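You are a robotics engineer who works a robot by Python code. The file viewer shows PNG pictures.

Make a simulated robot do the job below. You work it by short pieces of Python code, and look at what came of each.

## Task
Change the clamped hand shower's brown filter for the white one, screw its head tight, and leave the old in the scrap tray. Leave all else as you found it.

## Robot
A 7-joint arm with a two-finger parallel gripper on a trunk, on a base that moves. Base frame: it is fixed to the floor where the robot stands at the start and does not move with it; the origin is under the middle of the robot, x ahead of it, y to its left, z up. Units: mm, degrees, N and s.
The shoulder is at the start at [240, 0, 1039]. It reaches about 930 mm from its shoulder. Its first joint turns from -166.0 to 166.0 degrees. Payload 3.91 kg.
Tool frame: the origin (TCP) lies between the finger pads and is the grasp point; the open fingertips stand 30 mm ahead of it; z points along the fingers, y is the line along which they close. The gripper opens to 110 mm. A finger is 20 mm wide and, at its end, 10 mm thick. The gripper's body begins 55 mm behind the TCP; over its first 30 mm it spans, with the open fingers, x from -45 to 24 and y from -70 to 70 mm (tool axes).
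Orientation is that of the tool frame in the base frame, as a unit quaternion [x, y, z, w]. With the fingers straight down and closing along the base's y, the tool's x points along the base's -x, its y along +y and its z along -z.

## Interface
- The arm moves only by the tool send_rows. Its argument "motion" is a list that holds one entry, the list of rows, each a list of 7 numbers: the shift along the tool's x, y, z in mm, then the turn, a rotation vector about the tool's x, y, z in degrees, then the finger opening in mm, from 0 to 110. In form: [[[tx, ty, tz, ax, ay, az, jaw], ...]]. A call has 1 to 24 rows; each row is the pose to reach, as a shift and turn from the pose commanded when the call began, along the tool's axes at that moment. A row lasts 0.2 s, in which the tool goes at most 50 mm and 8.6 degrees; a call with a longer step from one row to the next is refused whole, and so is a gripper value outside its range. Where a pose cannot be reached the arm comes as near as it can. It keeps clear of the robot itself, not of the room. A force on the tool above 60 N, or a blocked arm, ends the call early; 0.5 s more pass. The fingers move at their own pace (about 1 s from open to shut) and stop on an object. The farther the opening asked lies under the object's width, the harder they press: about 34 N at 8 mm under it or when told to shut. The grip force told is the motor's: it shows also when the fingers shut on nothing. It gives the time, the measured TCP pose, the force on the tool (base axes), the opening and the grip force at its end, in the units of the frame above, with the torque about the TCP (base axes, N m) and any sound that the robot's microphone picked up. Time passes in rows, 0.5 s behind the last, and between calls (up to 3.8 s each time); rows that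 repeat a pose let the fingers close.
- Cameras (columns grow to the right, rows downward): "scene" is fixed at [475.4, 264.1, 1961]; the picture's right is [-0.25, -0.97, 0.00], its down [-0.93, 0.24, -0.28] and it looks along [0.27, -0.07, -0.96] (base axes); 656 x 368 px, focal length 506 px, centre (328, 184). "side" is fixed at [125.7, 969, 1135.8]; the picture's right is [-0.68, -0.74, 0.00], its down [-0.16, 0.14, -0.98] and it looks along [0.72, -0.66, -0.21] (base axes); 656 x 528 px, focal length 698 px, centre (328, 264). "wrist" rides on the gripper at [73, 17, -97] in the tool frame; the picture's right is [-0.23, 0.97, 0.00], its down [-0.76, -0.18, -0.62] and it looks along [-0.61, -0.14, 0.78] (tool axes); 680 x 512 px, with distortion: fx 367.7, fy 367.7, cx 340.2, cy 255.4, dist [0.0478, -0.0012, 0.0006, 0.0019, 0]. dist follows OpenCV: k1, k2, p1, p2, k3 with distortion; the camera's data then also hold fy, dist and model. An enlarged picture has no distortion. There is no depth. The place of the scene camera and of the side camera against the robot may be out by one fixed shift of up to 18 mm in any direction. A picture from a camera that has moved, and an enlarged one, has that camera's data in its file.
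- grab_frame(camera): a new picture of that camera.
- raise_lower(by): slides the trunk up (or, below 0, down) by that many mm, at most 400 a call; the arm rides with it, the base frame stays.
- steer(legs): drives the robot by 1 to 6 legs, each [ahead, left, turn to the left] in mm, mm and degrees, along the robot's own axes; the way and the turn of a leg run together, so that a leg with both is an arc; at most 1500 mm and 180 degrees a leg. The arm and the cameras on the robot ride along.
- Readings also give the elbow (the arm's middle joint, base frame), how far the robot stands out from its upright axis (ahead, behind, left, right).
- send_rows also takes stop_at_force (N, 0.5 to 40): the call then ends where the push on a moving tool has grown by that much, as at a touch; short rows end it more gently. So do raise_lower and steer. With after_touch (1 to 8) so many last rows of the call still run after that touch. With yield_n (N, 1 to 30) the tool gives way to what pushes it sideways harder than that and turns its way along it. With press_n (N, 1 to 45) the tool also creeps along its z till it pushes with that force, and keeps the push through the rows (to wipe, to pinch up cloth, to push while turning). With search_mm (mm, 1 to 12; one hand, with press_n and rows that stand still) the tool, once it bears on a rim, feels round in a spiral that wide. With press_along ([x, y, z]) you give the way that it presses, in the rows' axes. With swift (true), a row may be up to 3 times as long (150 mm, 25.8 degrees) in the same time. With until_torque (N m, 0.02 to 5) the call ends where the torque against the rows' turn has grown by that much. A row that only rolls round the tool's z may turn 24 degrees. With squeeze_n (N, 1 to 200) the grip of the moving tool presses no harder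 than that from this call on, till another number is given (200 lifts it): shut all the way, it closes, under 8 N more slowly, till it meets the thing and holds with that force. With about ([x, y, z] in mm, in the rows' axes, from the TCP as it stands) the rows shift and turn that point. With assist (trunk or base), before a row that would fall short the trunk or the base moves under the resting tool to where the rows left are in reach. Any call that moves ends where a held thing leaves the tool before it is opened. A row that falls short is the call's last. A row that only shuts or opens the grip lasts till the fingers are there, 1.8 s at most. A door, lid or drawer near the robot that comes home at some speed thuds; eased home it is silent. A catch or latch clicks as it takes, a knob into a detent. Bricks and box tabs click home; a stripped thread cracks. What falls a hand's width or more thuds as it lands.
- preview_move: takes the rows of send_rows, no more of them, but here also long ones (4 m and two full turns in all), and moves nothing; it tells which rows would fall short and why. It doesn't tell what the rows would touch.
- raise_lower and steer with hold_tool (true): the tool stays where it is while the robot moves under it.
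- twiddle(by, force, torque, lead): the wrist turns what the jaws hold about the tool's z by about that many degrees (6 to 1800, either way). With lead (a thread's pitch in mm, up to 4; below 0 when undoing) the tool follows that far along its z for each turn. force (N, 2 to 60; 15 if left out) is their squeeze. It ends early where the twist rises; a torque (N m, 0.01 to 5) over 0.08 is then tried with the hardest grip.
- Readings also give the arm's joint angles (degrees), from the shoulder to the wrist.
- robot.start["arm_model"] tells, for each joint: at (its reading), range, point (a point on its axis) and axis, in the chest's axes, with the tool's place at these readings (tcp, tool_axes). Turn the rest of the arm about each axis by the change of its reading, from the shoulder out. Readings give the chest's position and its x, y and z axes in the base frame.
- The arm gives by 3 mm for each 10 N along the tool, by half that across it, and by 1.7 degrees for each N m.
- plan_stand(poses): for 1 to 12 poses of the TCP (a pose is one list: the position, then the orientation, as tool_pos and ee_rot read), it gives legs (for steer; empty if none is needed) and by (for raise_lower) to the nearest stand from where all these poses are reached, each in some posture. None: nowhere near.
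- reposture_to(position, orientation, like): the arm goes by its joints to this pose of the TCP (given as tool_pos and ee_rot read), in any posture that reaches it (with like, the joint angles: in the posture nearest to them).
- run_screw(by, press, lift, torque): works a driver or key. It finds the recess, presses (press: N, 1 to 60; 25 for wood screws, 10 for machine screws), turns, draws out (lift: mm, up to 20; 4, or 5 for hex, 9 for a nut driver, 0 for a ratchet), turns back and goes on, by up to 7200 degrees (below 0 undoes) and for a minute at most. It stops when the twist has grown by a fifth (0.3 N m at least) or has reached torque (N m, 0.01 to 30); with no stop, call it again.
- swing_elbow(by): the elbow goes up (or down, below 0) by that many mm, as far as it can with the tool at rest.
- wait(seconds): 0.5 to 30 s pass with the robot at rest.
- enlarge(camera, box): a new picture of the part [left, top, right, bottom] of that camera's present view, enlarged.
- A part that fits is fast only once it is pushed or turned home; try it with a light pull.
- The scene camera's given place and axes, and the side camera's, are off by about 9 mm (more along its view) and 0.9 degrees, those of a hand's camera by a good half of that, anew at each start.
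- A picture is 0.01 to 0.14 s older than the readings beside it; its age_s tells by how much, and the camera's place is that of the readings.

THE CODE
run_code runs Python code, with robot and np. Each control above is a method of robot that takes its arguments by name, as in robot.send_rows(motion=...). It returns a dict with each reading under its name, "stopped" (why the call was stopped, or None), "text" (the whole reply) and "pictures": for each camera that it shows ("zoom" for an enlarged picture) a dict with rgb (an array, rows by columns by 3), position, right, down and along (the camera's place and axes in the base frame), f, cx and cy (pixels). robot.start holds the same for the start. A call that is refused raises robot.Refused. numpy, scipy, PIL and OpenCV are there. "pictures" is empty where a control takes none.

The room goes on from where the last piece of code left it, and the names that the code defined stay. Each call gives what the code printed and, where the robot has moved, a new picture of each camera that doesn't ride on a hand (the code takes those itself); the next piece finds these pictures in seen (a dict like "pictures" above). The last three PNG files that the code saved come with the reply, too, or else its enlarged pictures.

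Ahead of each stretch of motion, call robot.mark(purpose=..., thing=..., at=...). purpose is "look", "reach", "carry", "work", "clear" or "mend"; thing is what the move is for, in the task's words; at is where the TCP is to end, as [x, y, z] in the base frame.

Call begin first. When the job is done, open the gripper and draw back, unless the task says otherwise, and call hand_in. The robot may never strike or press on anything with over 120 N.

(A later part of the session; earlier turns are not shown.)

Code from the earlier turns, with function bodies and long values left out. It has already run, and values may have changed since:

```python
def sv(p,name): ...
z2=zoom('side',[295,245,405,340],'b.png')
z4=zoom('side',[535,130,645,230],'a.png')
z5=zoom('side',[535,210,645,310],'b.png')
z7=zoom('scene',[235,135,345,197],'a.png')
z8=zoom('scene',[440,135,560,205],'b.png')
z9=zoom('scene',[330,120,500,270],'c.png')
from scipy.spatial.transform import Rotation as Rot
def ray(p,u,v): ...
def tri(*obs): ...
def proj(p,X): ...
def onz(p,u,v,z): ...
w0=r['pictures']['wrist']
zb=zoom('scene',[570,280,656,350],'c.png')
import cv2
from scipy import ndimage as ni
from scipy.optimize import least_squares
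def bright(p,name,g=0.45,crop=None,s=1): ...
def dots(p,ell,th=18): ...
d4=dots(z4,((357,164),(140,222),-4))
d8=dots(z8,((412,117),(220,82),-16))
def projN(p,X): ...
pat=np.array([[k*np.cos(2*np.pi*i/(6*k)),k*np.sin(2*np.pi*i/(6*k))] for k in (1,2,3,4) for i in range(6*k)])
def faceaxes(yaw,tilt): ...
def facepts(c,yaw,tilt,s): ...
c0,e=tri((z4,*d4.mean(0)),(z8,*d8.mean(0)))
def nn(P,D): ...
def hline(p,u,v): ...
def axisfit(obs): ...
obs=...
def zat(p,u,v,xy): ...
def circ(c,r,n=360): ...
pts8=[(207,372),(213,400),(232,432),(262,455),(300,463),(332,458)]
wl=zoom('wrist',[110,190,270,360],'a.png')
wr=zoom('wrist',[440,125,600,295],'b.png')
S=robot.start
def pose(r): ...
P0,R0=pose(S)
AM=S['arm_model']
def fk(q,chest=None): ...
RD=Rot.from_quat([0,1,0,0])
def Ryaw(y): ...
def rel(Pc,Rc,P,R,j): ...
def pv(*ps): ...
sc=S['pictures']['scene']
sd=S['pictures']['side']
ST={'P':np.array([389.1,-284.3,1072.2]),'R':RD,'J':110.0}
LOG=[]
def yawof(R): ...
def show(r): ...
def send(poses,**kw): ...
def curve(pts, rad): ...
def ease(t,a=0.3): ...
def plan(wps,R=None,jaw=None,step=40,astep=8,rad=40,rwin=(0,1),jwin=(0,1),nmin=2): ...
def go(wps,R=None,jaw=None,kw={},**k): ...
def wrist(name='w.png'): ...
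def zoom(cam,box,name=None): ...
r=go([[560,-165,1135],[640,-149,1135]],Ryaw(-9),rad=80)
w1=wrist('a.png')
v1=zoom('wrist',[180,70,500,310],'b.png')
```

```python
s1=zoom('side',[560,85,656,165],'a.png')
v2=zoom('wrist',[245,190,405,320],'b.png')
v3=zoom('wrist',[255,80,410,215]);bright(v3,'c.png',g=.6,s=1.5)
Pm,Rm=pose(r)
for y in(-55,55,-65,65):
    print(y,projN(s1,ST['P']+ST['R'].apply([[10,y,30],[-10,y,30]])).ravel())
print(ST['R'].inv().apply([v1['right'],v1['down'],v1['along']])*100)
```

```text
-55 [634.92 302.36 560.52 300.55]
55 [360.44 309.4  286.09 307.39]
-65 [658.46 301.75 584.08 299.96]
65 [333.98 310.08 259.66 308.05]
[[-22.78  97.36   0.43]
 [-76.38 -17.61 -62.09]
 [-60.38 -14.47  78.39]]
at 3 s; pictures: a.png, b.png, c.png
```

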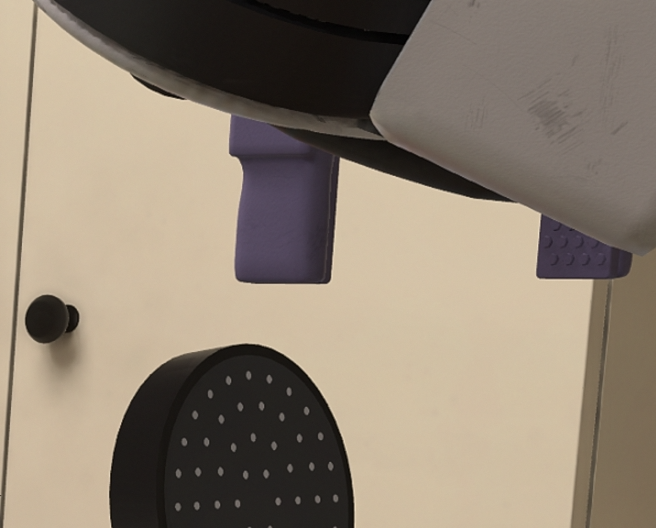

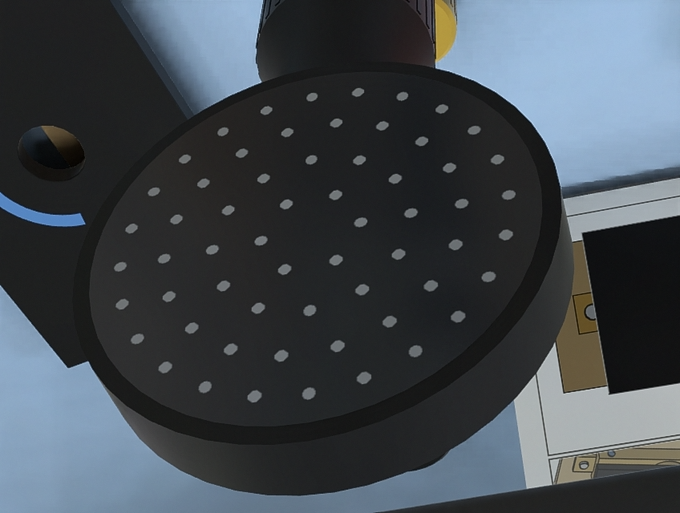

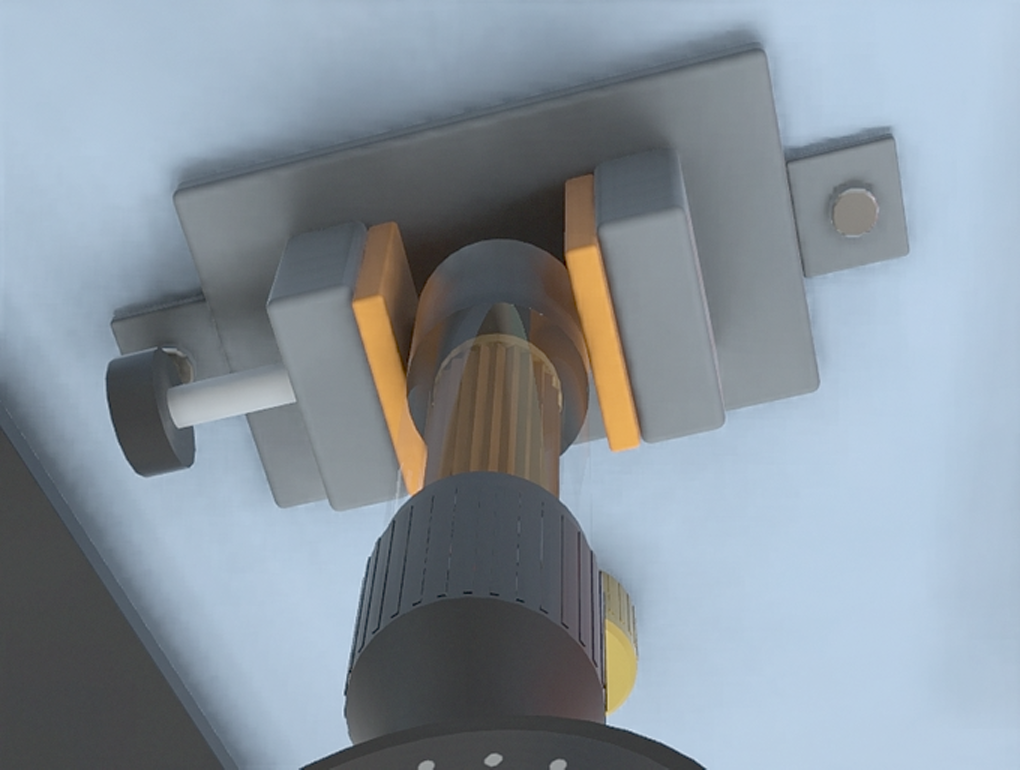

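```python
print(Rm.inv().apply(w1['position']-Pm),Rm.inv().apply([v1['right'],v1['down'],v1['along']])*100)
def dots2(p,ell,k=21,th=25,minA=12):
    g=np.asarray(p['rgb']).astype(np.float32).mean(2)
    t=cv2.morphologyEx(cv2.GaussianBlur(g,(0,0),1),cv2.MORPH_TOPHAT,np.ones((k,k)))
    m=np.zeros(g.shape,np.uint8);cv2.ellipse(m,ell,1,-1)
    l,n=ni.label((t>th)&(m>0));out=[]
    for i in range(1,n+1):
        if (l==i).sum()>=minA:
            c=ni.center_of_mass(t*(l==i));out.append([c[1]+.5,c[0]+.5])
    return np.array(out)
dw=dots2(v2,((316,247),(460,325),-20));print(len(dw))
for p in (z4,z5,z2,sd): p['cam']='side'
for p in (z7,z8,z9,zb,sc): p['cam']='scene'
for p in (wl,wr): p['cam']='wrist'
POSES={0:(P0,R0),1:(Pm,Rm)}
for p in (wl,wr,zb): p['k']=0
for p in (v1,v2,v3,s1): p['k']=1
# dot matching through homography
def match(p,D,c,yaw,tilt=10,s=8.2):
    P=projN(p,facepts(c,yaw,tilt,s));P=P-P.mean(0)+D.mean(0)
    from scipy.optimize import linear_sum_assignment as lsa
    for it in range(6):
        i,j=lsa(np.linalg.norm(P[:,None]-D[None],axis=2)**2)
        H,_=cv2.findHomography(pat[i],D[j]);P=cv2.perspectiveTransform(pat[None],H)[0]
    print('match rms',np.sqrt(((P[i]-D[j])**2).mean()));return i,D[j]
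DOTS=[(p,*match(p,D,c0,171)) for p,D in((z4,d4),(z8,d8),(v2,dw))]
PT={'bolt':[(z5,131,490),(z8,44,294),(v3,855/1.5,212/1.5)],
'jawA':[(z5,140+94/2,668/2),(z8,150+45/2,423/2),(v3,639/1.5,446/1.5)],
'jawB':[(z5,140+314/2,702/2),(z8,150+105/2,597/2),(v3,568/1.5,251/1.5)],
'jawC':[(z5,140+466/2,672/2),(z8,150+290/2,578/2),(v3,353/1.5,303/1.5)],
'plateA':[(z8,59,216),(v3,820/1.5,389/1.5)],
'tabA':[(z8,18,272),(v3,909/1.5,254/1.5)],
'tabB':[(z8,25,324),(v3,892/1.5,137/1.5),(z5,139,509)],
'sq1':[(z8,589,220),(v1,35,217),(z5,556,354)],'sq2':[(z8,600,192),(v1,32,239),(z5,540,346)],
'red':[(v1,602,398),(z2,391,95)][:1],
'wtop':[(z2,321,57),(z7,282,101)],'b1':[(z2,260,405),(z7,202,257)],'b2':[(z2,489,376),(z7,382,267)],'b3':[(z2,155,342),(z7,218,89)],
's2L':[(sc,277,18),(sd,282,150)],'s2R':[(sc,483,2),(sd,458,145)]}
del PT['red']
TP=[(wl,[10,-55,30],349,50),(wl,[-10,-55,30],412,162),(wr,[10,55,30],212,64),(wr,[-10,55,30],214,207),
(s1,[10,-55,30],611,280),(s1,[-10,-55,30],537,278),(s1,[10,55,30],331,284)]
def camadj(p,X):
    d=X['cam'][p['cam']];A=np.array([p['right'],p['down'],p['along']]).T;pos=np.array(p['position'],float)
    pos=pos+A@d[:3];A=A@Rot.from_rotvec(d[3:],degrees=True).as_matrix()
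    if p['cam']=='wrist' and p.get('k') in X['pose']:
        e=X['pose'][p['k']];Pk=POSES[p['k']][0];Re=Rot.from_rotvec(e[3:],degrees=True)
        pos=Pk+e[:3]+Re.apply(pos-Pk);A=Re.as_matrix()@A
    return dict(position=pos,right=A[:,0],down=A[:,1],along=A[:,2],f=p['f'],cx=p['cx'],cy=p['cy'],rgb=p['rgb'])
def bundle(extra=None,nx=0,x0e=[]):
    ks=sorted(POSES);names=list(PT)
    def unpack(x):
        X={'cam':{c:x[6*i:6*i+6] for i,c in enumerate(('scene','side','wrist'))}};o=18
        X['pose']={k:x[o+6*i:o+6*i+6] for i,k in enumerate(ks)};o+=6*len(ks)
        X['pt']={n:x[o+3*i:o+3*i+3] for i,n in enumerate(names)};o+=3*len(names)
        X['face']=x[o:o+6];X['e']=x[o+6:];return X
    def res(x,verbose=False):
        X=unpack(x);R=[];C={}
        def ca(p):
            if id(p) not in C:C[id(p)]=camadj(p,X)
            return C[id(p)]
        for c in('scene','side'):R+=list(X['cam'][c]/[8,8,12,.6,.6,.6])
        R+=list(X['cam']['wrist']/[2.5,2.5,3.5,.35,.35,.35])
        for k in ks:R+=list(X['pose'][k]/[.5,.5,.5,.15,.15,.15])
        for n in names:
            for p,u,v in PT[n]:
                e=(projN(ca(p),X['pt'][n])[0]-[u,v]);R+=list(e/(2 if p['f']>800 else 1))
                if verbose and np.abs(e).max()>3:print(n,p['cam'],e)
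        for p,t,u,v in TP:
            Pk,Rk=POSES[p['k']];d=X['pose'][p['k']]
            W=Pk+d[:3]+(Rot.from_rotvec(d[3:],degrees=True)*Rk).apply(t)
            e=projN(ca(p),W)[0]-[u,v];R+=list(e/3)
            if verbose:print('tip',p['cam'],e)
        f=X['face'];F=facepts(f[:3],f[3],f[4],f[5])
        for p,i,D in DOTS:
            e=(projN(ca(p),F[i])-D).ravel();R+=list(e/1.5)
            if verbose:print('dots',p['cam'],e.std())
        if extra:R+=list(extra(X,ca,verbose))
        return np.array(R)
    x0=np.r_[np.zeros(18+6*len(ks)),np.concatenate([tri(*PT[n])[0] for n in names]),c0,171,10,8.2,x0e]
    s=least_squares(res,x0,loss='soft_l1');res(s.x,True)
    sg=np.sqrt(np.diag(np.linalg.pinv(s.jac.T@s.jac)))
    return unpack(s.x),unpack(sg)
SIL=obs[:10]+[(v3,347/1.5,680/1.5,-1,'col'),(v3,604/1.5,600/1.5,1,'col')]
CIRC=[(z8,[(150+u/2,v/2) for u,v in pts8],'cb'),(v3,[(u/1.5,v/1.5) for u,v in[(392,520),(420,490),(480,472),(540,488),(575,520)]],'cb'),
      (v3,[(u/1.5,v/1.5) for u,v in[(364,657),(400,617),(469,595),(545,611),(583,644)]],'ct')]
def ex1(X,ca,vb):
    ax=X['e'][:2];rr=dict(col=X['e'][2],h=X['e'][3],f=X['e'][4]);zz=dict(cb=X['e'][5],ct=X['e'][6]);R=[]
    for p,u,v,s,g in SIL:
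        n,c=hline(ca(p),u,v);R.append((abs(n@ax-c)-rr[g])/.4)
    for p,pts,g in CIRC:
        for u,v in pts:R.append((np.linalg.norm(onz(ca(p),u,v,zz[g])[:2]-ax)-rr['col']+.3)/.5)
    R.append((zat(ca(z4),200+201/2,20+955/2,ax)-zz['cb'])/.7);R.append((zat(ca(z4),200+216/2,20+745/2,ax)-zz['ct'])/.7)
    if vb:print(np.array(R))
    return R
X,SG=bundle(ex1,x0e=[703,-159,19,17,11.5,946,980])
print(X['cam']);print(X['pt']);print('face',X['face'],SG['face']);print('axis',X['e'],SG['e'])
```

```text
[ 72.16  17.24 -97.22] [[-22.87  97.34   0.06]
 [-76.01 -17.83 -62.49]
 [-60.82 -14.34  78.07]]
60
match rms 0.5674789771188978
match rms 0.5098600499812205
match rms 1.1734687675201847
tip wrist [-0.35 -4.34]
tip wrist [0.98 0.73]
tip wrist [-1.64 -2.47]
tip wrist [-3.02 -0.38]
tip side [-4.44 -3.74]
tip side [-5.87 -2.37]
tip side [-3.88 -2.15]
dots side 0.5833982844254613
dots scene 0.5160656652460702
dots wrist 1.183574876977946
[ 0.05  0.11  0.13  0.56  0.01  0.05 -0.12  0.06  0.36 -0.36  0.54 -0.56
 -0.21 -0.2   0.31  0.61 -0.43 -1.17 -0.43  1.21  1.85  0.88 -0.6  -1.06
 -0.71 -0.46  0.17 -0.05  2.03 -1.  ]
{'scene': array([19.51, -4.26, 35.71,  0.44,  0.73, -0.08]), 'side': array([12.27,  7.51, 20.05,  0.27,  0.15,  0.04]), 'wrist': array([ 1.45,  0.26, -0.94,  0.01, -0.01, -0.16])}
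{'bolt': array([ 720.21, -117.67,  809.27]), 'jawA': array([ 732.2 , -168.86,  851.33]), 'jawB': array([ 692.47, -167.54,  852.51]), 'jawC': array([ 686.57, -207.27,  852.34]), 'plateA': array([ 752.55, -135.17,  809.04]), 'tabA': array([ 733.25, -110.14,  806.78]), 'tabB': array([ 710.27, -106.47,  806.8 ]), 'sq1': array([ 689.35, -355.99,  822.18]), 'sq2': array([ 700.14, -366.03,  821.79]), 'wtop': array([867.19, 227.48, 917.61]), 'b1': array([845.34, 270.51, 833.  ]), 'b2': array([824.24, 205.  , 832.64]), 'b3': array([910.49, 249.26, 832.89]), 's2L': array([1088.57,  174.64, 1064.41]), 's2R': array([1022.07, -235.32, 1063.63])}
face [ 697.32 -186.19 1047.92  171.14    9.98    8.12] [0.95 0.73 1.1  0.26 0.22 0.06]
axis [ 708.86 -187.55   18.41   16.64   11.26  937.74  974.38] [1.17 0.88 0.22 0.24 0.32 2.09 1.76]
at 3 s; pictures: none, as the robot has not moved
```

```python
for nm,p in(('raw',zb),('adj',camadj(zb,X))):
    print(nm,projN(p,P0+R0.apply([[-10,55,30],[10,55,30],[-10,65,30],[10,65,30]])).ravel())
print('tabB in start wrist',projN(camadj(wr,X),X['pt']['tabB']),'seen (347,487)')
PT['tabB'].append((wr,347,488))
PT['plateB']=[(wr,310,459),(v3,763/1.5,49/1.5),(z5,212,503)][:2]
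PT['plateC']=[(wr,35,473),(v3,175/1.5,194/1.5),(z8,351,337),(z5,467,453)]
TP+=[(zb,[-10,65,30],334,171),(zb,[10,65,30],354,234)]
X,SG=bundle(ex1,x0e=[708,-186,19,17,11.5,938,974])
print(X['cam']);print(X['pt']);print('face',X['face'],SG['face']);print('axis',X['e'],SG['e'])
```

```text
raw [403.86 114.17 427.95 173.28 376.36 121.89 400.3  181.1 ]
adj [362.5  171.91 387.47 233.5  334.22 180.   359.03 241.71]
tabB in start wrist [[347.63 495.7 ]] seen (347,487)
tip wrist [ 0.63 -3.99]
tip wrist [1.87 0.68]
tip wrist [-3.14 -2.33]
tip wrist [-4.25 -0.66]
tip side [-5.31 -5.81]
tip side [-6.12 -4.37]
tip side [-2.32 -3.91]
tip scene [-2.19  1.42]
tip scene [ 2.33 -0.45]
dots side 0.5932054049285067
dots scene 0.5221616807876099
dots wrist 1.1795011146369483
[ 0.08  0.12  0.15  0.58  0.01  0.05 -0.14  0.09  0.36 -0.36  0.51 -0.62
 -0.2  -0.18  0.36  0.67 -0.37 -1.12 -0.48  1.15  1.76  0.78 -0.7  -1.09
 -0.73 -0.46  0.17 -0.06  2.2  -1.02]
{'scene': array([16.3 , -4.59, 28.68,  0.42,  0.75, -0.03]), 'side': array([ 8.26,  8.39, 10.22,  0.2 ,  0.15,  0.06]), 'wrist': array([ 1.58,  0.23, -1.33, -0.02, -0.05, -0.11])}
{'bolt': array([ 720.86, -117.58,  806.  ]), 'jawA': array([ 732.94, -169.2 ,  848.41]), 'jawB': array([ 692.85, -167.84,  849.64]), 'jawC': array([ 686.88, -207.9 ,  849.44]), 'plateA': array([ 753.57, -135.3 ,  805.39]), 'tabA': array([ 734.12, -110.02,  803.1 ]), 'tabB': array([ 710.8 , -106.15,  803.57]), 'sq1': array([ 689.61, -357.97,  818.84]), 'sq2': array([ 700.48, -368.13,  818.42]), 'wtop': array([869.32, 230.63, 915.63]), 'b1': array([847.31, 274.06, 830.27]), 'b2': array([825.96, 207.99, 829.87]), 'b3': array([913.05, 252.6 , 830.08]), 's2L': array([1092.7 ,  177.18, 1063.57]), 's2R': array([1025.53, -236.5 , 1062.37]), 'plateB': array([ 684.77, -124.73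,  807.58]), 'plateC': array([ 666.97, -241.56,  806.73])}
face [ 697.75 -186.58 1046.83  171.09   10.      8.19] [0.91 0.69 1.   0.21 0.22 0.04]
axis [ 709.42 -188.02   18.57   16.79   11.36  935.53  972.62] [1.1  0.83 0.19 0.22 0.31 1.69 1.48]
at 3 s; pictures: none, as the robot has not moved
```

```python
AX=np.array([709.4,-188.0])
robot.mark(purpose='reach',thing="hand shower's head",at=[*AX,1048])
r=go([[697,-186,1110],[*AX,1048]],Ryaw(-8.9),rad=45,step=30);show(r)
def regpose(r):
    k=max(POSES)+1;POSES[k]=pose(r);return k
k=regpose(r)
w2=wrist('a.png')
v4=zoom('wrist',[180,120,540,350],'b.png');v4['k']=k
s2=zoom('side',[535,115,645,225],'c.png');s2['k']=k
```

```text
7 rows
time: 4.4
tool_pos: [709.4, -189.3, 1049.2]
ee_rot: [0.078, 0.997, 0.0, -0.002]
ft_force: [-0.4, -1.1, -0.2]
torque: [0.01, 0.02, 0.0]
opening: 110.1
grasp_force: 0.0
joint angles: [-26.9, 106.0, 73.4, 92.5, 72.5, 105.2, 118.5]
elbow: [560.2, 125.2, 1148.0]
joints allow a turn about the tool's z of: [50.0, -290.0]
trunk travel left (down, up): [-554.0, 128.0]
robot x, y, heading: [-0.9, 1.6, 0.1]
stands out: [756.0, 340.0, 340.0, 340.0]
chest position: [140.7, -0.4, 1040.5]
chest axes: [[1.0, 0.0, 0.0], [0.0, 1.0, 0.0], [0.0, 0.0, 1.0]]
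cmd [ 709.4 -188.  1048. ] yaw -8.9
at 4 s; pictures: scene, side, a.png, b.png, c.png
```

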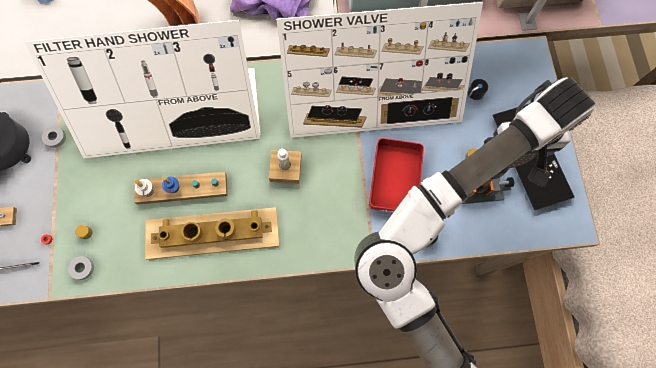

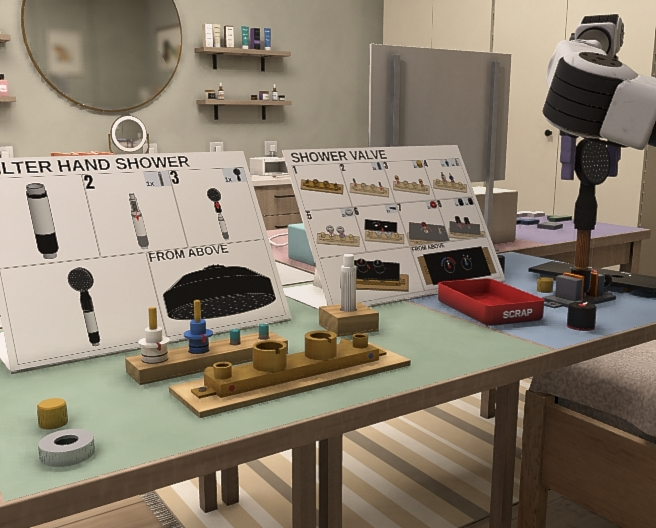

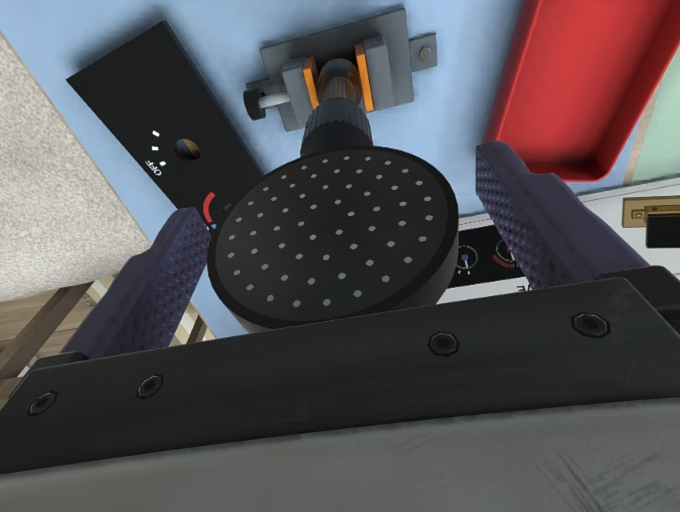

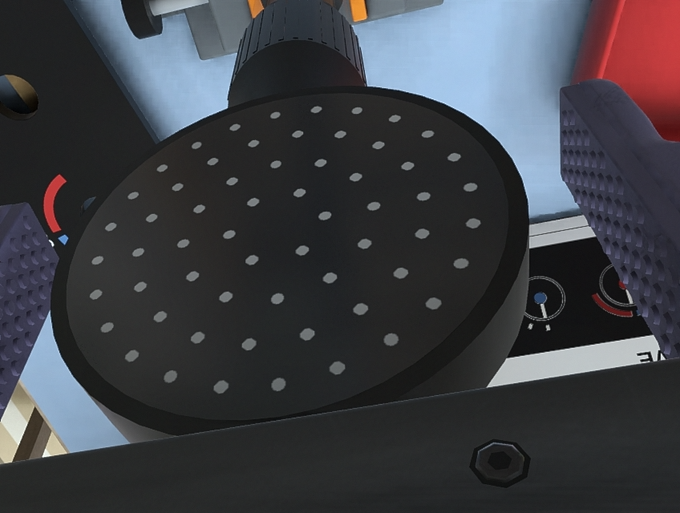

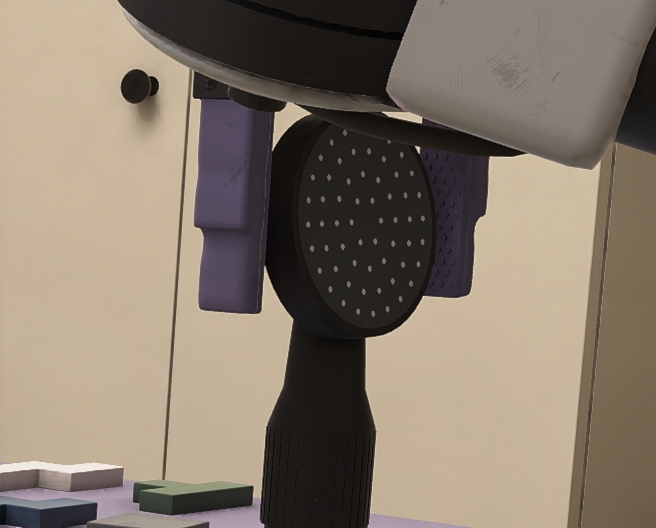

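```python
dw2=dots2(v4,((287,255),(450,305),-20));print(len(dw2))
DOTS.append((v4,*match(v4,dw2,X['face'][:3],171)))
TP+=[(s2,[10,-55,30],454,298),(s2,[10,55,30],261,313)]
v5=zoom('wrist',[235,0,445,160]);v5['k']=k;bright(v5,'a.png',g=.6,s=1.5)
X,SG=bundle(ex1,x0e=[708,-186,19,17,11.5,938,974])
print(X['cam'],X['pose']);print('face',X['face'],SG['face']);print('axis',X['e'],SG['e'])
def truepose(k,X):
    d=X['pose'][k];return POSES[k][0]+d[:3],Rot.from_rotvec(d[3:],degrees=True)*POSES[k][1]
Pt,Rt=truepose(k,X);print(Pt,Rt.inv().apply(np.r_[X['e'][:2],Pt[2]]-Pt),Rt.inv().apply(X['face'][:3]-Pt))
for n in('bolt','jawA','jawB','jawC','tabA','plateA'):print(n,1.5*projN(camadj(v5,X),X['pt'][n]))
```

```text
60
match rms 1.1349631028761549
tip wrist [ 2.8  -3.77]
tip wrist [3.55 0.1 ]
tip wrist [-7.11 -1.28]
tip wrist [-7.89 -0.77]
tip side [-5.83 -3.98]
tip side [-6.61 -2.53]
tip side [-2.25 -1.86]
tip scene [-2.28  1.8 ]
tip scene [ 2.19 -0.11]
tip side [ 2.3  -4.15]
tip side [ 1.89 -3.88]
dots side 0.5905544768036758
dots scene 0.5215354502129036
dots wrist 1.1912615987442676
dots wrist 1.1498964534745806
[-0.08  0.2   0.09  0.57  0.01  0.05  0.07 -0.13  0.37 -0.37  0.59 -0.58
 -0.25 -0.21  0.33  0.66 -0.38 -1.12 -0.45  1.2   1.84  0.86 -0.64 -1.03
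 -0.67 -0.42  0.18 -0.06  2.17 -0.89]
{'scene': array([16.02, -3.74, 27.38,  0.49,  0.73, -0.06]), 'side': array([7.61, 9.33, 9.94, 0.28, 0.14, 0.1 ]), 'wrist': array([ 1.58,  0.29, -2.36, -0.05, -0.02, -0.07])} {0: array([ 0.26, -0.09,  0.06, -0.02, -0.1 , -0.08]), 1: array([ 0.25,  0.13,  0.02, -0.01,  0.02,  0.03]), 2: array([-1.15,  0.02, -0.04,  0.05,  0.05, -0.04])}
face [ 698.23 -186.42 1047.4   171.14    9.89    8.2 ] [0.78 0.61 0.69 0.18 0.19 0.03]
axis [ 710.03 -187.83   18.59   16.8    11.36  936.1   973.09] [0.97 0.73 0.19 0.21 0.32 1.36 1.15]
[ 708.25 -189.28 1049.16] [-1.53  1.71 -0.01] [10.34  1.25  1.81]
bolt [[920.34 256.4 ]]
jawA [[670.62 519.59]]
jawB [[592.09 260.43]]
jawC [[330.37 329.94]]
tabA [[979.03 313.89]]
plateA [[868.63 482.44]]
at 4 s; pictures: a.png
```

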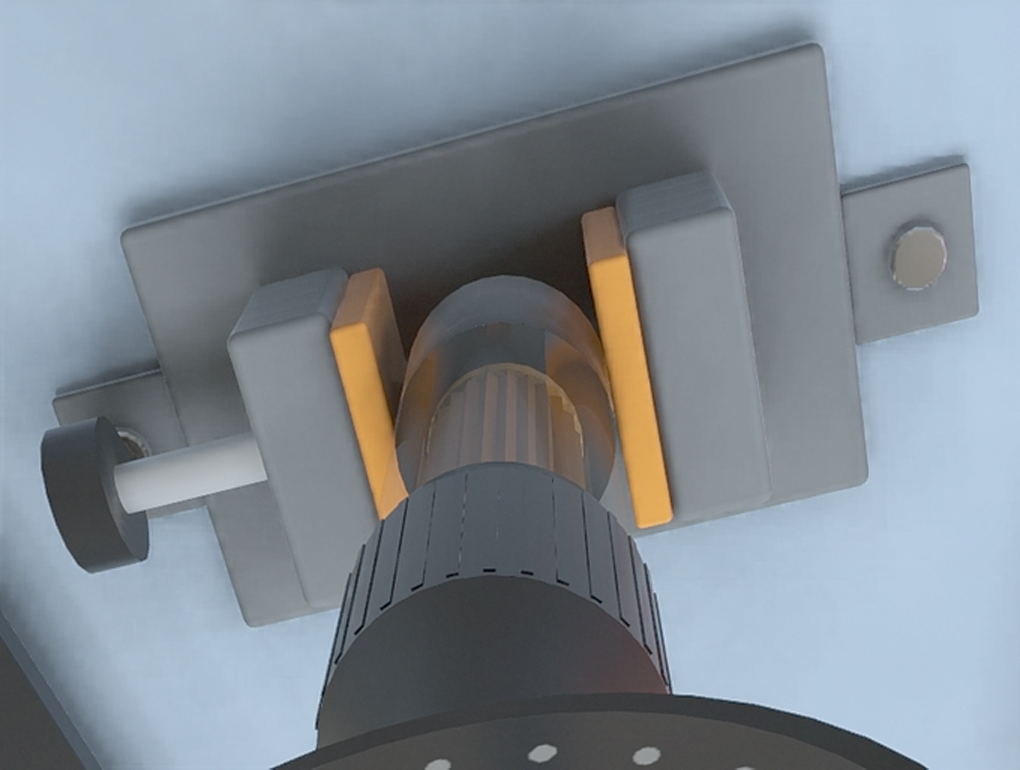

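```python
PT['bolt'].append((v5,919/1.5,257/1.5));PT['jawA'].append((v5,672/1.5,521/1.5));PT['jawB'].append((v5,589/1.5,263/1.5));PT['jawC'].append((v5,331/1.5,331/1.5));PT['tabA'].append((v5,979/1.5,315/1.5));PT['plateA'].append((v5,869/1.5,482/1.5))
AC=np.array([710.5,-186.9])  # commanded xy that lies on the axis
Pg=np.r_[AC,1048]
r=send([(Pg,ST['R'],92),(Pg,ST['R'],65),(Pg,ST['R'],65),(Pg,ST['R'],65)],squeeze_n=200);show(r)
s3=zoom('side',[535,130,645,230],'a.png');w=wrist('b.png')
```

```text
time: 5.7
tool_pos: [709.2, -187.8, 1048.4]
ee_rot: [0.077, 0.997, -0.003, -0.002]
ft_force: [-0.9, -2.7, 0.4]
mean force: [-0.2, -2.73, 0.17]
torque: [-0.06, 0.01, 0.01]
opening: 80.7
grasp_force: 33.4
joint angles: [-27.0, 105.9, 73.3, 92.4, 72.5, 105.2, 118.8]
elbow: [559.9, 124.9, 1147.6]
joints allow a turn about the tool's z of: [50.0, -290.0]
trunk travel left (down, up): [-554.0, 128.0]
robot x, y, heading: [-0.9, 1.6, 0.1]
stands out: [757.0, 340.0, 340.0, 340.0]
chest position: [140.7, -0.6, 1040.5]
chest axes: [[1.0, -0.0001, 0.0], [0.0001, 1.0, 0.0002], [0.0, -0.0002, 1.0]]
cmd [ 710.5 -186.9 1048. ] yaw -8.9
at 6 s; pictures: scene, side, a.png, b.png
```

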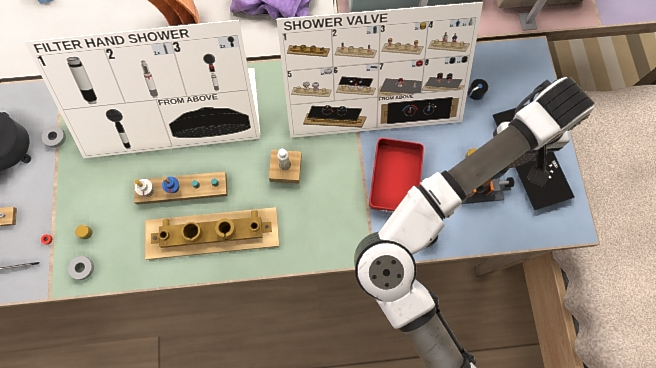

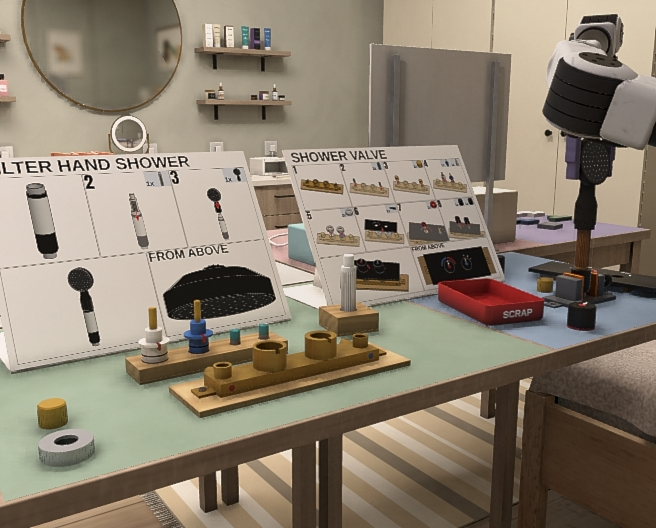

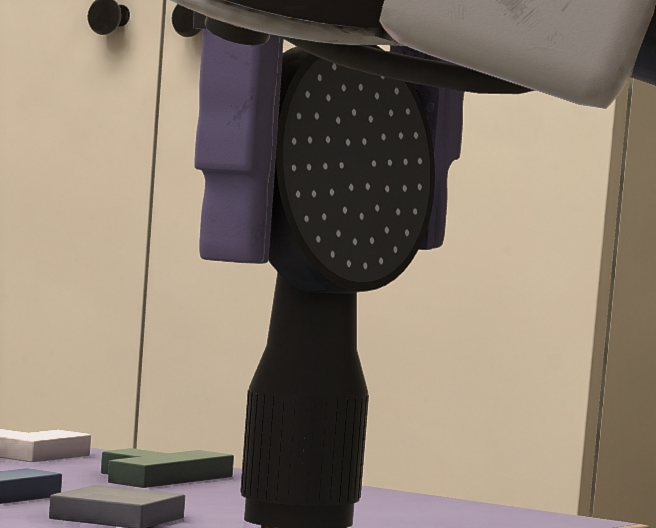

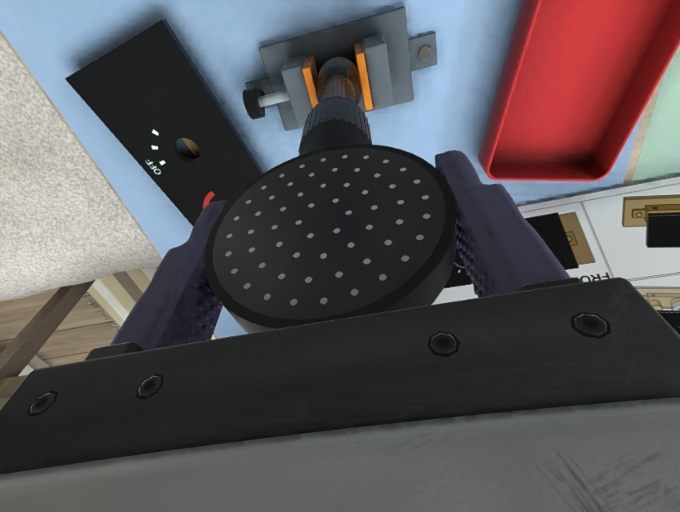

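```python
def turnrows(by,dz=0,dxy=(0,0),jaw=None,amax=22,a=0.25):
    for n in range(2,60):
        u=ease(np.arange(n+1)/n,a)
        if np.diff(u).max()*abs(by)<=amax:break
    j=ST['J'] if jaw is None else jaw
    return [(ST['P']+np.r_[dxy,dz]*t,ST['R']*Rot.from_euler('z',-by*t,degrees=True),j) for t in u[1:]]
robot.mark(purpose='work',thing="hand shower's head",at=[*AC,1050])
ps=turnrows(280,dz=1.9,a=.3);print(len(ps))
r=send(ps,until_torque=2.5);show(r)
s4=zoom('side',[535,130,645,230],'a.png');w=wrist('b.png');s5=zoom('side',[535,185,645,273]);bright(s5,'c.png')
```

```text
19
time: 9.9
tool_pos: [710.2, -186.4, 1049.6]
ee_rot: [0.7, 0.714, 0.0, -0.003]
ft_force: [3.6, 2.1, 0.2]
torque: [-0.01, -0.01, -0.02]
opening: 80.7
grasp_force: 34.1
joint angles: [-29.1, 116.8, 83.0, 91.9, 62.8, 95.7, -156.9]
elbow: [536.5, 125.4, 1205.7]
joints allow a turn about the tool's z of: [330.0, -10.0]
trunk travel left (down, up): [-554.0, 128.0]
robot x, y, heading: [-0.9, 1.6, 0.1]
stands out: [768.0, 340.0, 340.0, 340.0]
chest position: [140.9, -0.2, 1039.8]
chest axes: [[1.0, 0.0001, -0.0002], [-0.0001, 1.0, -0.0002], [0.0002, 0.0002, 1.0]]
cmd [ 710.5 -186.9 1049.9] yaw -88.9
at 10 s; pictures: scene, side, a.png, b.png, c.png
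```

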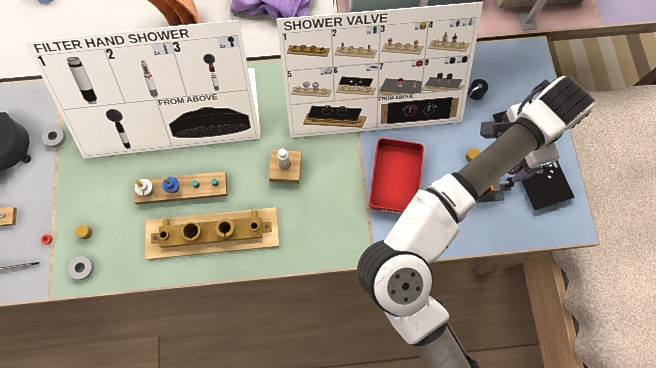

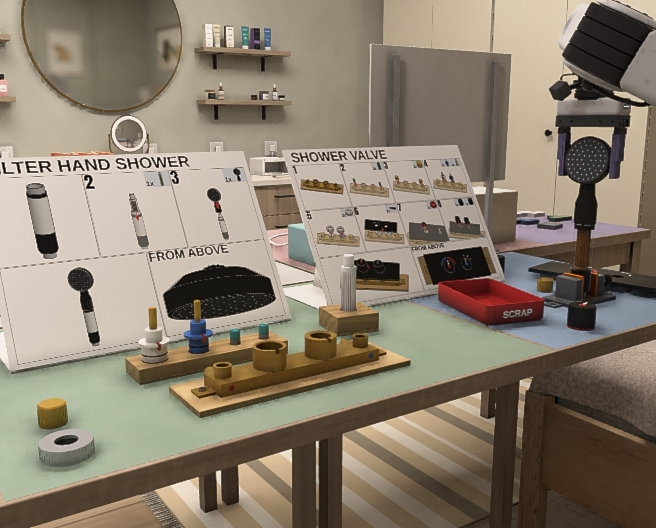

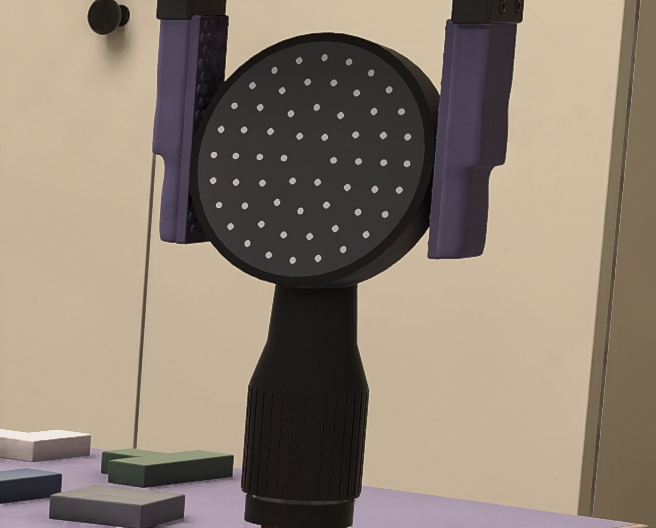

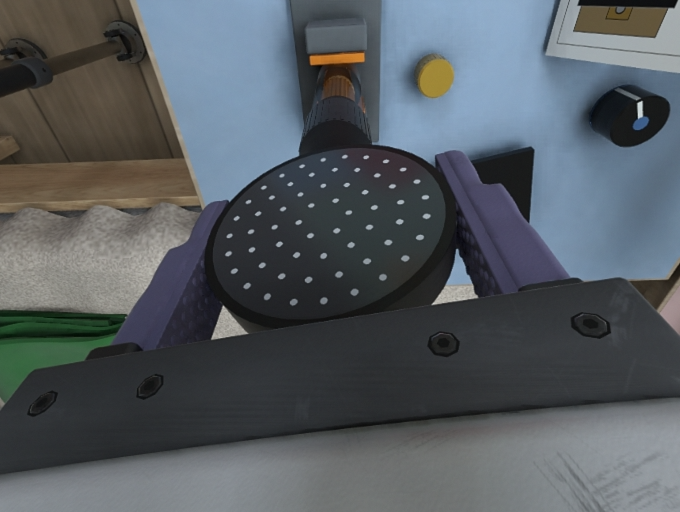

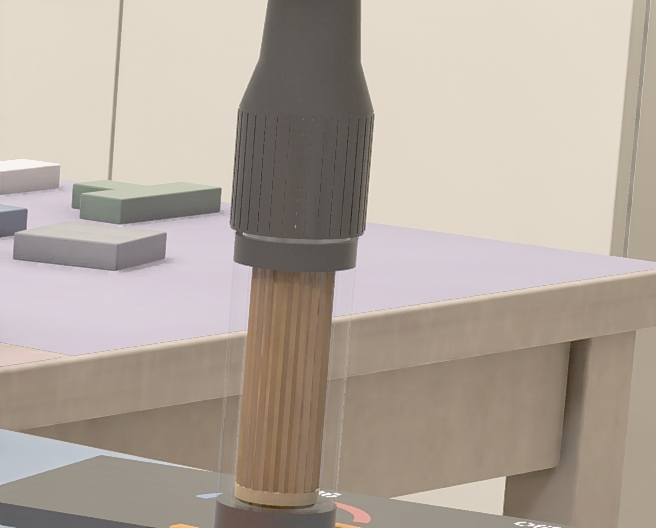

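```python
def rise(p,ref=z4):
    def wid(q):
        g=np.asarray(q['rgb']).astype(float).mean(2)[295:440,232:385]
        return np.clip((170-g)/130,0,1).sum(1)
    a,b=wid(ref),wid(p);lv=np.linspace(100,114,8)
    f=lambda w:np.mean([np.interp(l,np.maximum.accumulate(w[10:]),np.arange(len(w)-10)) for l in lv])
    return (f(a)-f(b))*1215/3684.7
print('rise',rise(s4))
AC=np.array([711.1,-187.3]);TURN=280
def regrip(back,z):
    ps=[(ST['P'],ST['R'],102)]+turnrows(back,dz=z-ST['P'][2],dxy=AC-ST['P'][:2],jaw=102,amax=23.5,a=.2)
    ps.append((ps[-1][0],ps[-1][1],65))
    return send(ps)
r=regrip(-180,1049.6);show(r)
if r['stopped'] is None and r['grasp_force']>25 and abs(r['opening']-80.7)<2 and np.linalg.norm(r['ft_force'])<15:
    ps=turnrows(180,dz=2.5);r=send(ps);show(r);TURN+=180
s4=zoom('side',[535,130,645,230],'a.png');w=wrist('b.png');print('rise',rise(s4))
```

```text
rise 1.535576561867482
time: 13.9
tool_pos: [710.2, -186.9, 1049.4]
ee_rot: [0.712, -0.702, 0.0, 0.0]
ft_force: [2.2, 0.6, -0.6]
torque: [0.0, 0.0, 0.02]
opening: 80.7
grasp_force: 34.2
joint angles: [-27.2, 107.5, 74.5, 92.0, 71.4, 104.2, 19.5]
elbow: [558.9, 125.4, 1157.7]
joints allow a turn about the tool's z of: [150.0, -190.0]
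trunk travel left (down, up): [-554.0, 128.0]
robot x, y, heading: [-0.9, 1.6, 0.1]
stands out: [767.0, 340.0, 340.0, 340.0]
chest position: [139.7, -0.4, 1038.0]
chest axes: [[1.0, 0.0, -0.0002], [0.0, 1.0, 0.0], [0.0002, 0.0, 1.0]]
cmd [ 711.1 -187.3 1049.6] yaw 91.1
time: 16.4
tool_pos: [710.5, -188.7, 1050.7]
ee_rot: [0.7, 0.714, -0.001, 0.002]
ft_force: [3.3, -2.4, -2.1]
torque: [-0.01, -0.03, -0.04]
opening: 80.7
grasp_force: 34.0
joint angles: [-29.0, 115.8, 82.0, 92.0, 63.7, 96.1, -157.6]
elbow: [539.6, 123.6, 1202.4]
joints allow a turn about the tool's z of: [330.0, -10.0]
trunk travel left (down, up): [-554.0, 128.0]
robot x, y, heading: [-0.9, 1.6, 0.1]
stands out: [767.0, 340.0, 340.0, 340.0]
chest position: [140.5, -0.2, 1039.4]
chest axes: [[1.0, 0.0, -0.0004], [0.0, 1.0, 0.0003], [0.0004, -0.0003, 1.0]]
cmd [ 711.1 -187.3 1052.1] yaw -88.9
rise 2.5663714373192263
at 16 s; pictures: scene, side, a.png, b.png
```

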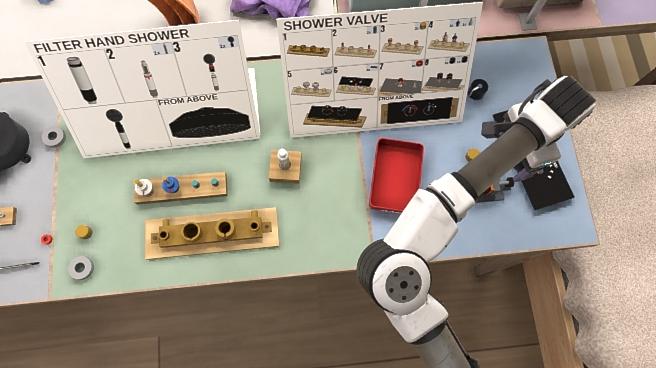

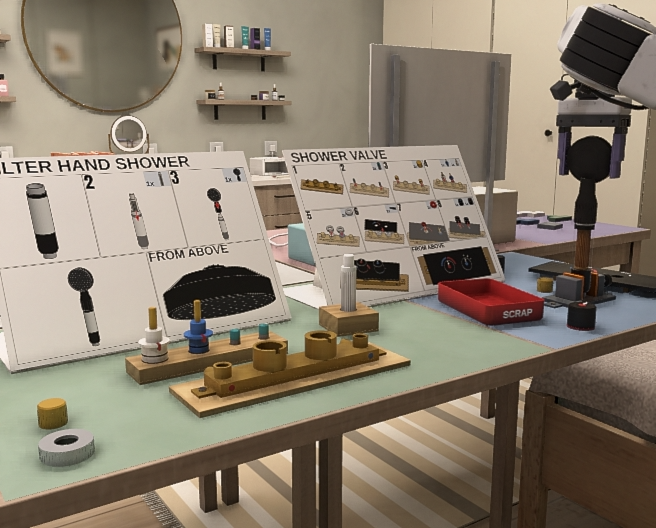

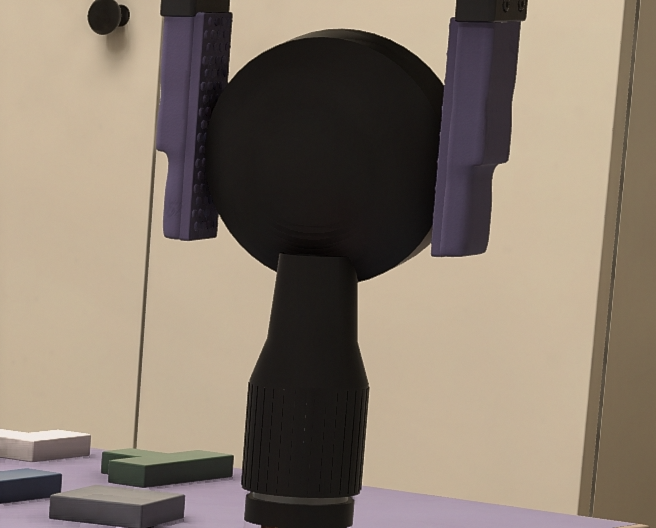

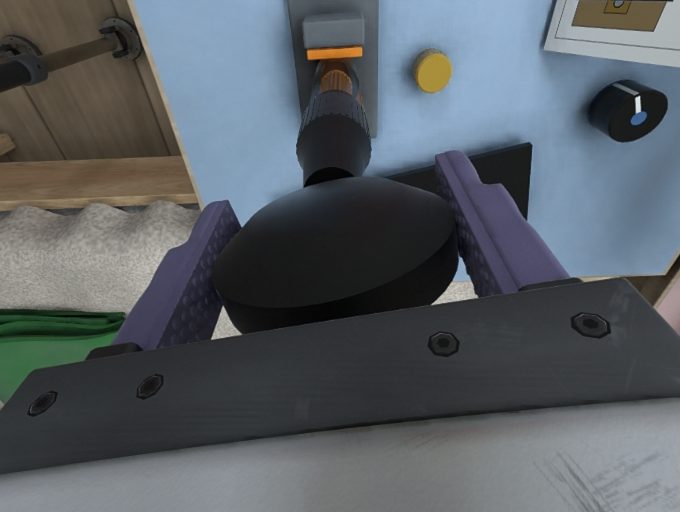

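```python
AC=np.array([711.4,-187.4])
def stroke():
    global TURN,r,s4
    r=regrip(-180,1048+TURN/180);print(r['stopped'],r['opening'],r['ft_force'],r['tool_pos'])
    if r['stopped'] is None and r['grasp_force']>25 and abs(r['opening']-80.7)<2 and np.linalg.norm(r['ft_force'])<15:
        r=send(turnrows(180,dz=3.2));show(r);TURN+=180
    s4=zoom('side',[535,130,645,230],'a.png');w=wrist('b.png');print('turn',TURN,'rise',rise(s4),'thread',TURN/180)
stroke()
```

```text
None 80.8 [1.0, -0.2, 1.1] [712.0, -187.8, 1051.8]
time: 23.2
tool_pos: [712.4, -187.7, 1051.3]
ee_rot: [0.7, 0.714, -0.002, 0.001]
ft_force: [-1.7, 0.2, -5.6]
torque: [0.01, -0.02, -0.05]
opening: 80.8
grasp_force: 34.1
joint angles: [-28.9, 115.3, 81.3, 91.7, 64.1, 97.0, -157.5]
elbow: [539.1, 125.8, 1198.0]
joints allow a turn about the tool's z of: [330.0, -10.0]
trunk travel left (down, up): [-555.0, 128.0]
robot x, y, heading: [-0.9, 1.6, 0.1]
stands out: [768.0, 340.0, 340.0, 340.0]
chest position: [140.6, -0.4, 1038.3]
chest axes: [[1.0, 0.0, -0.0003], [0.0, 1.0, 0.0], [0.0003, 0.0, 1.0]]
cmd [ 711.4  -187.4  1053.76] yaw -88.9
turn 640 rise 3.5597612312583338 thread 3.5555555555555554
at 23 s; pictures: scene, side, a.png, b.png
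```

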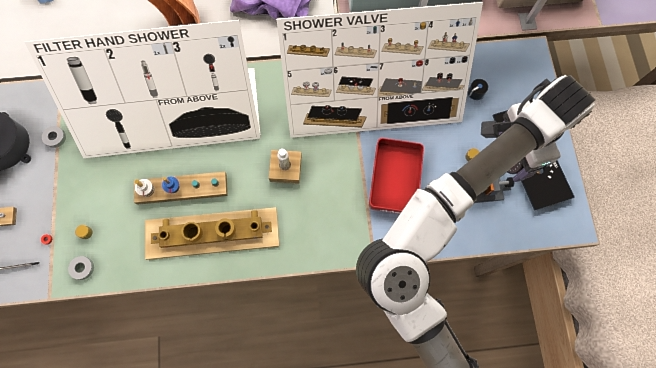

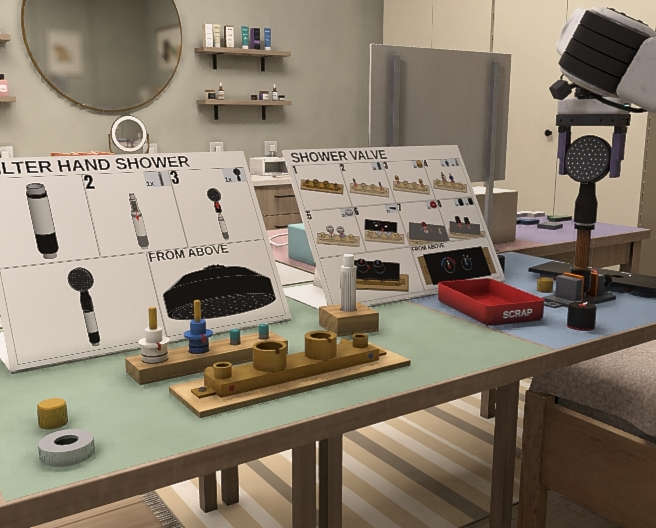

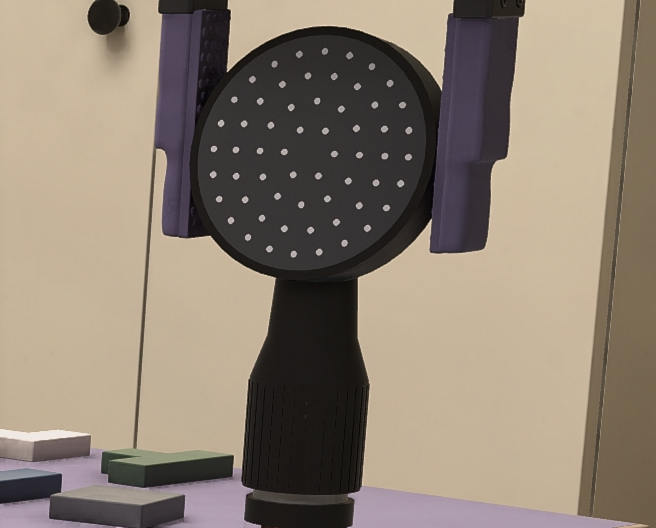

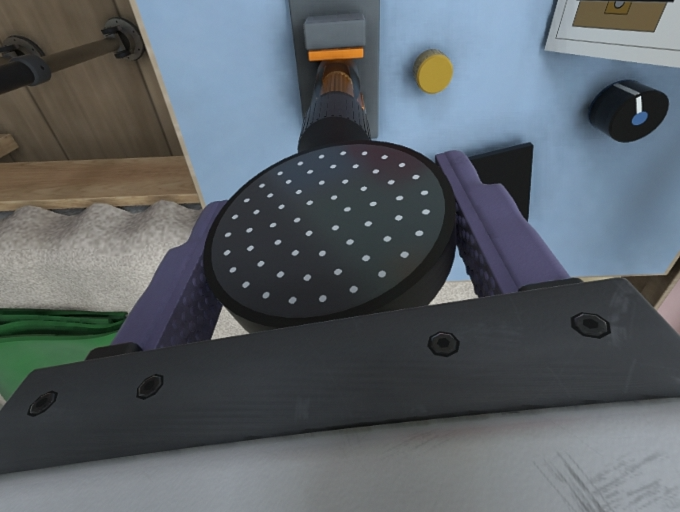

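```python
AC=np.array([711.3,-187.4])
stroke()
```

```text
None 80.8 [3.6, -0.3, -0.3] [711.4, -186.6, 1051.3]
time: 30.0
tool_pos: [710.9, -188.1, 1052.5]
ee_rot: [0.699, 0.715, 0.0, -0.001]
ft_force: [1.9, -3.3, -5.7]
torque: [-0.03, -0.02, -0.02]
opening: 80.8
grasp_force: 33.6
joint angles: [-28.8, 114.6, 80.5, 91.8, 64.9, 97.7, -158.1]
elbow: [543.7, 123.7, 1196.8]
joints allow a turn about the tool's z of: [330.0, -10.0]
trunk travel left (down, up): [-554.0, 129.0]
robot x, y, heading: [-0.9, 1.6, 0.1]
stands out: [768.0, 340.0, 340.0, 340.0]
chest position: [141.0, -0.7, 1038.4]
chest axes: [[1.0, -0.0001, -0.0008], [0.0001, 1.0, 0.0003], [0.0008, -0.0003, 1.0]]
cmd [ 711.3  -187.4  1054.76] yaw -88.9
turn 820 rise 4.580939574474752 thread 4.555555555555555
at 30 s; pictures: scene, side, a.png, b.png
```

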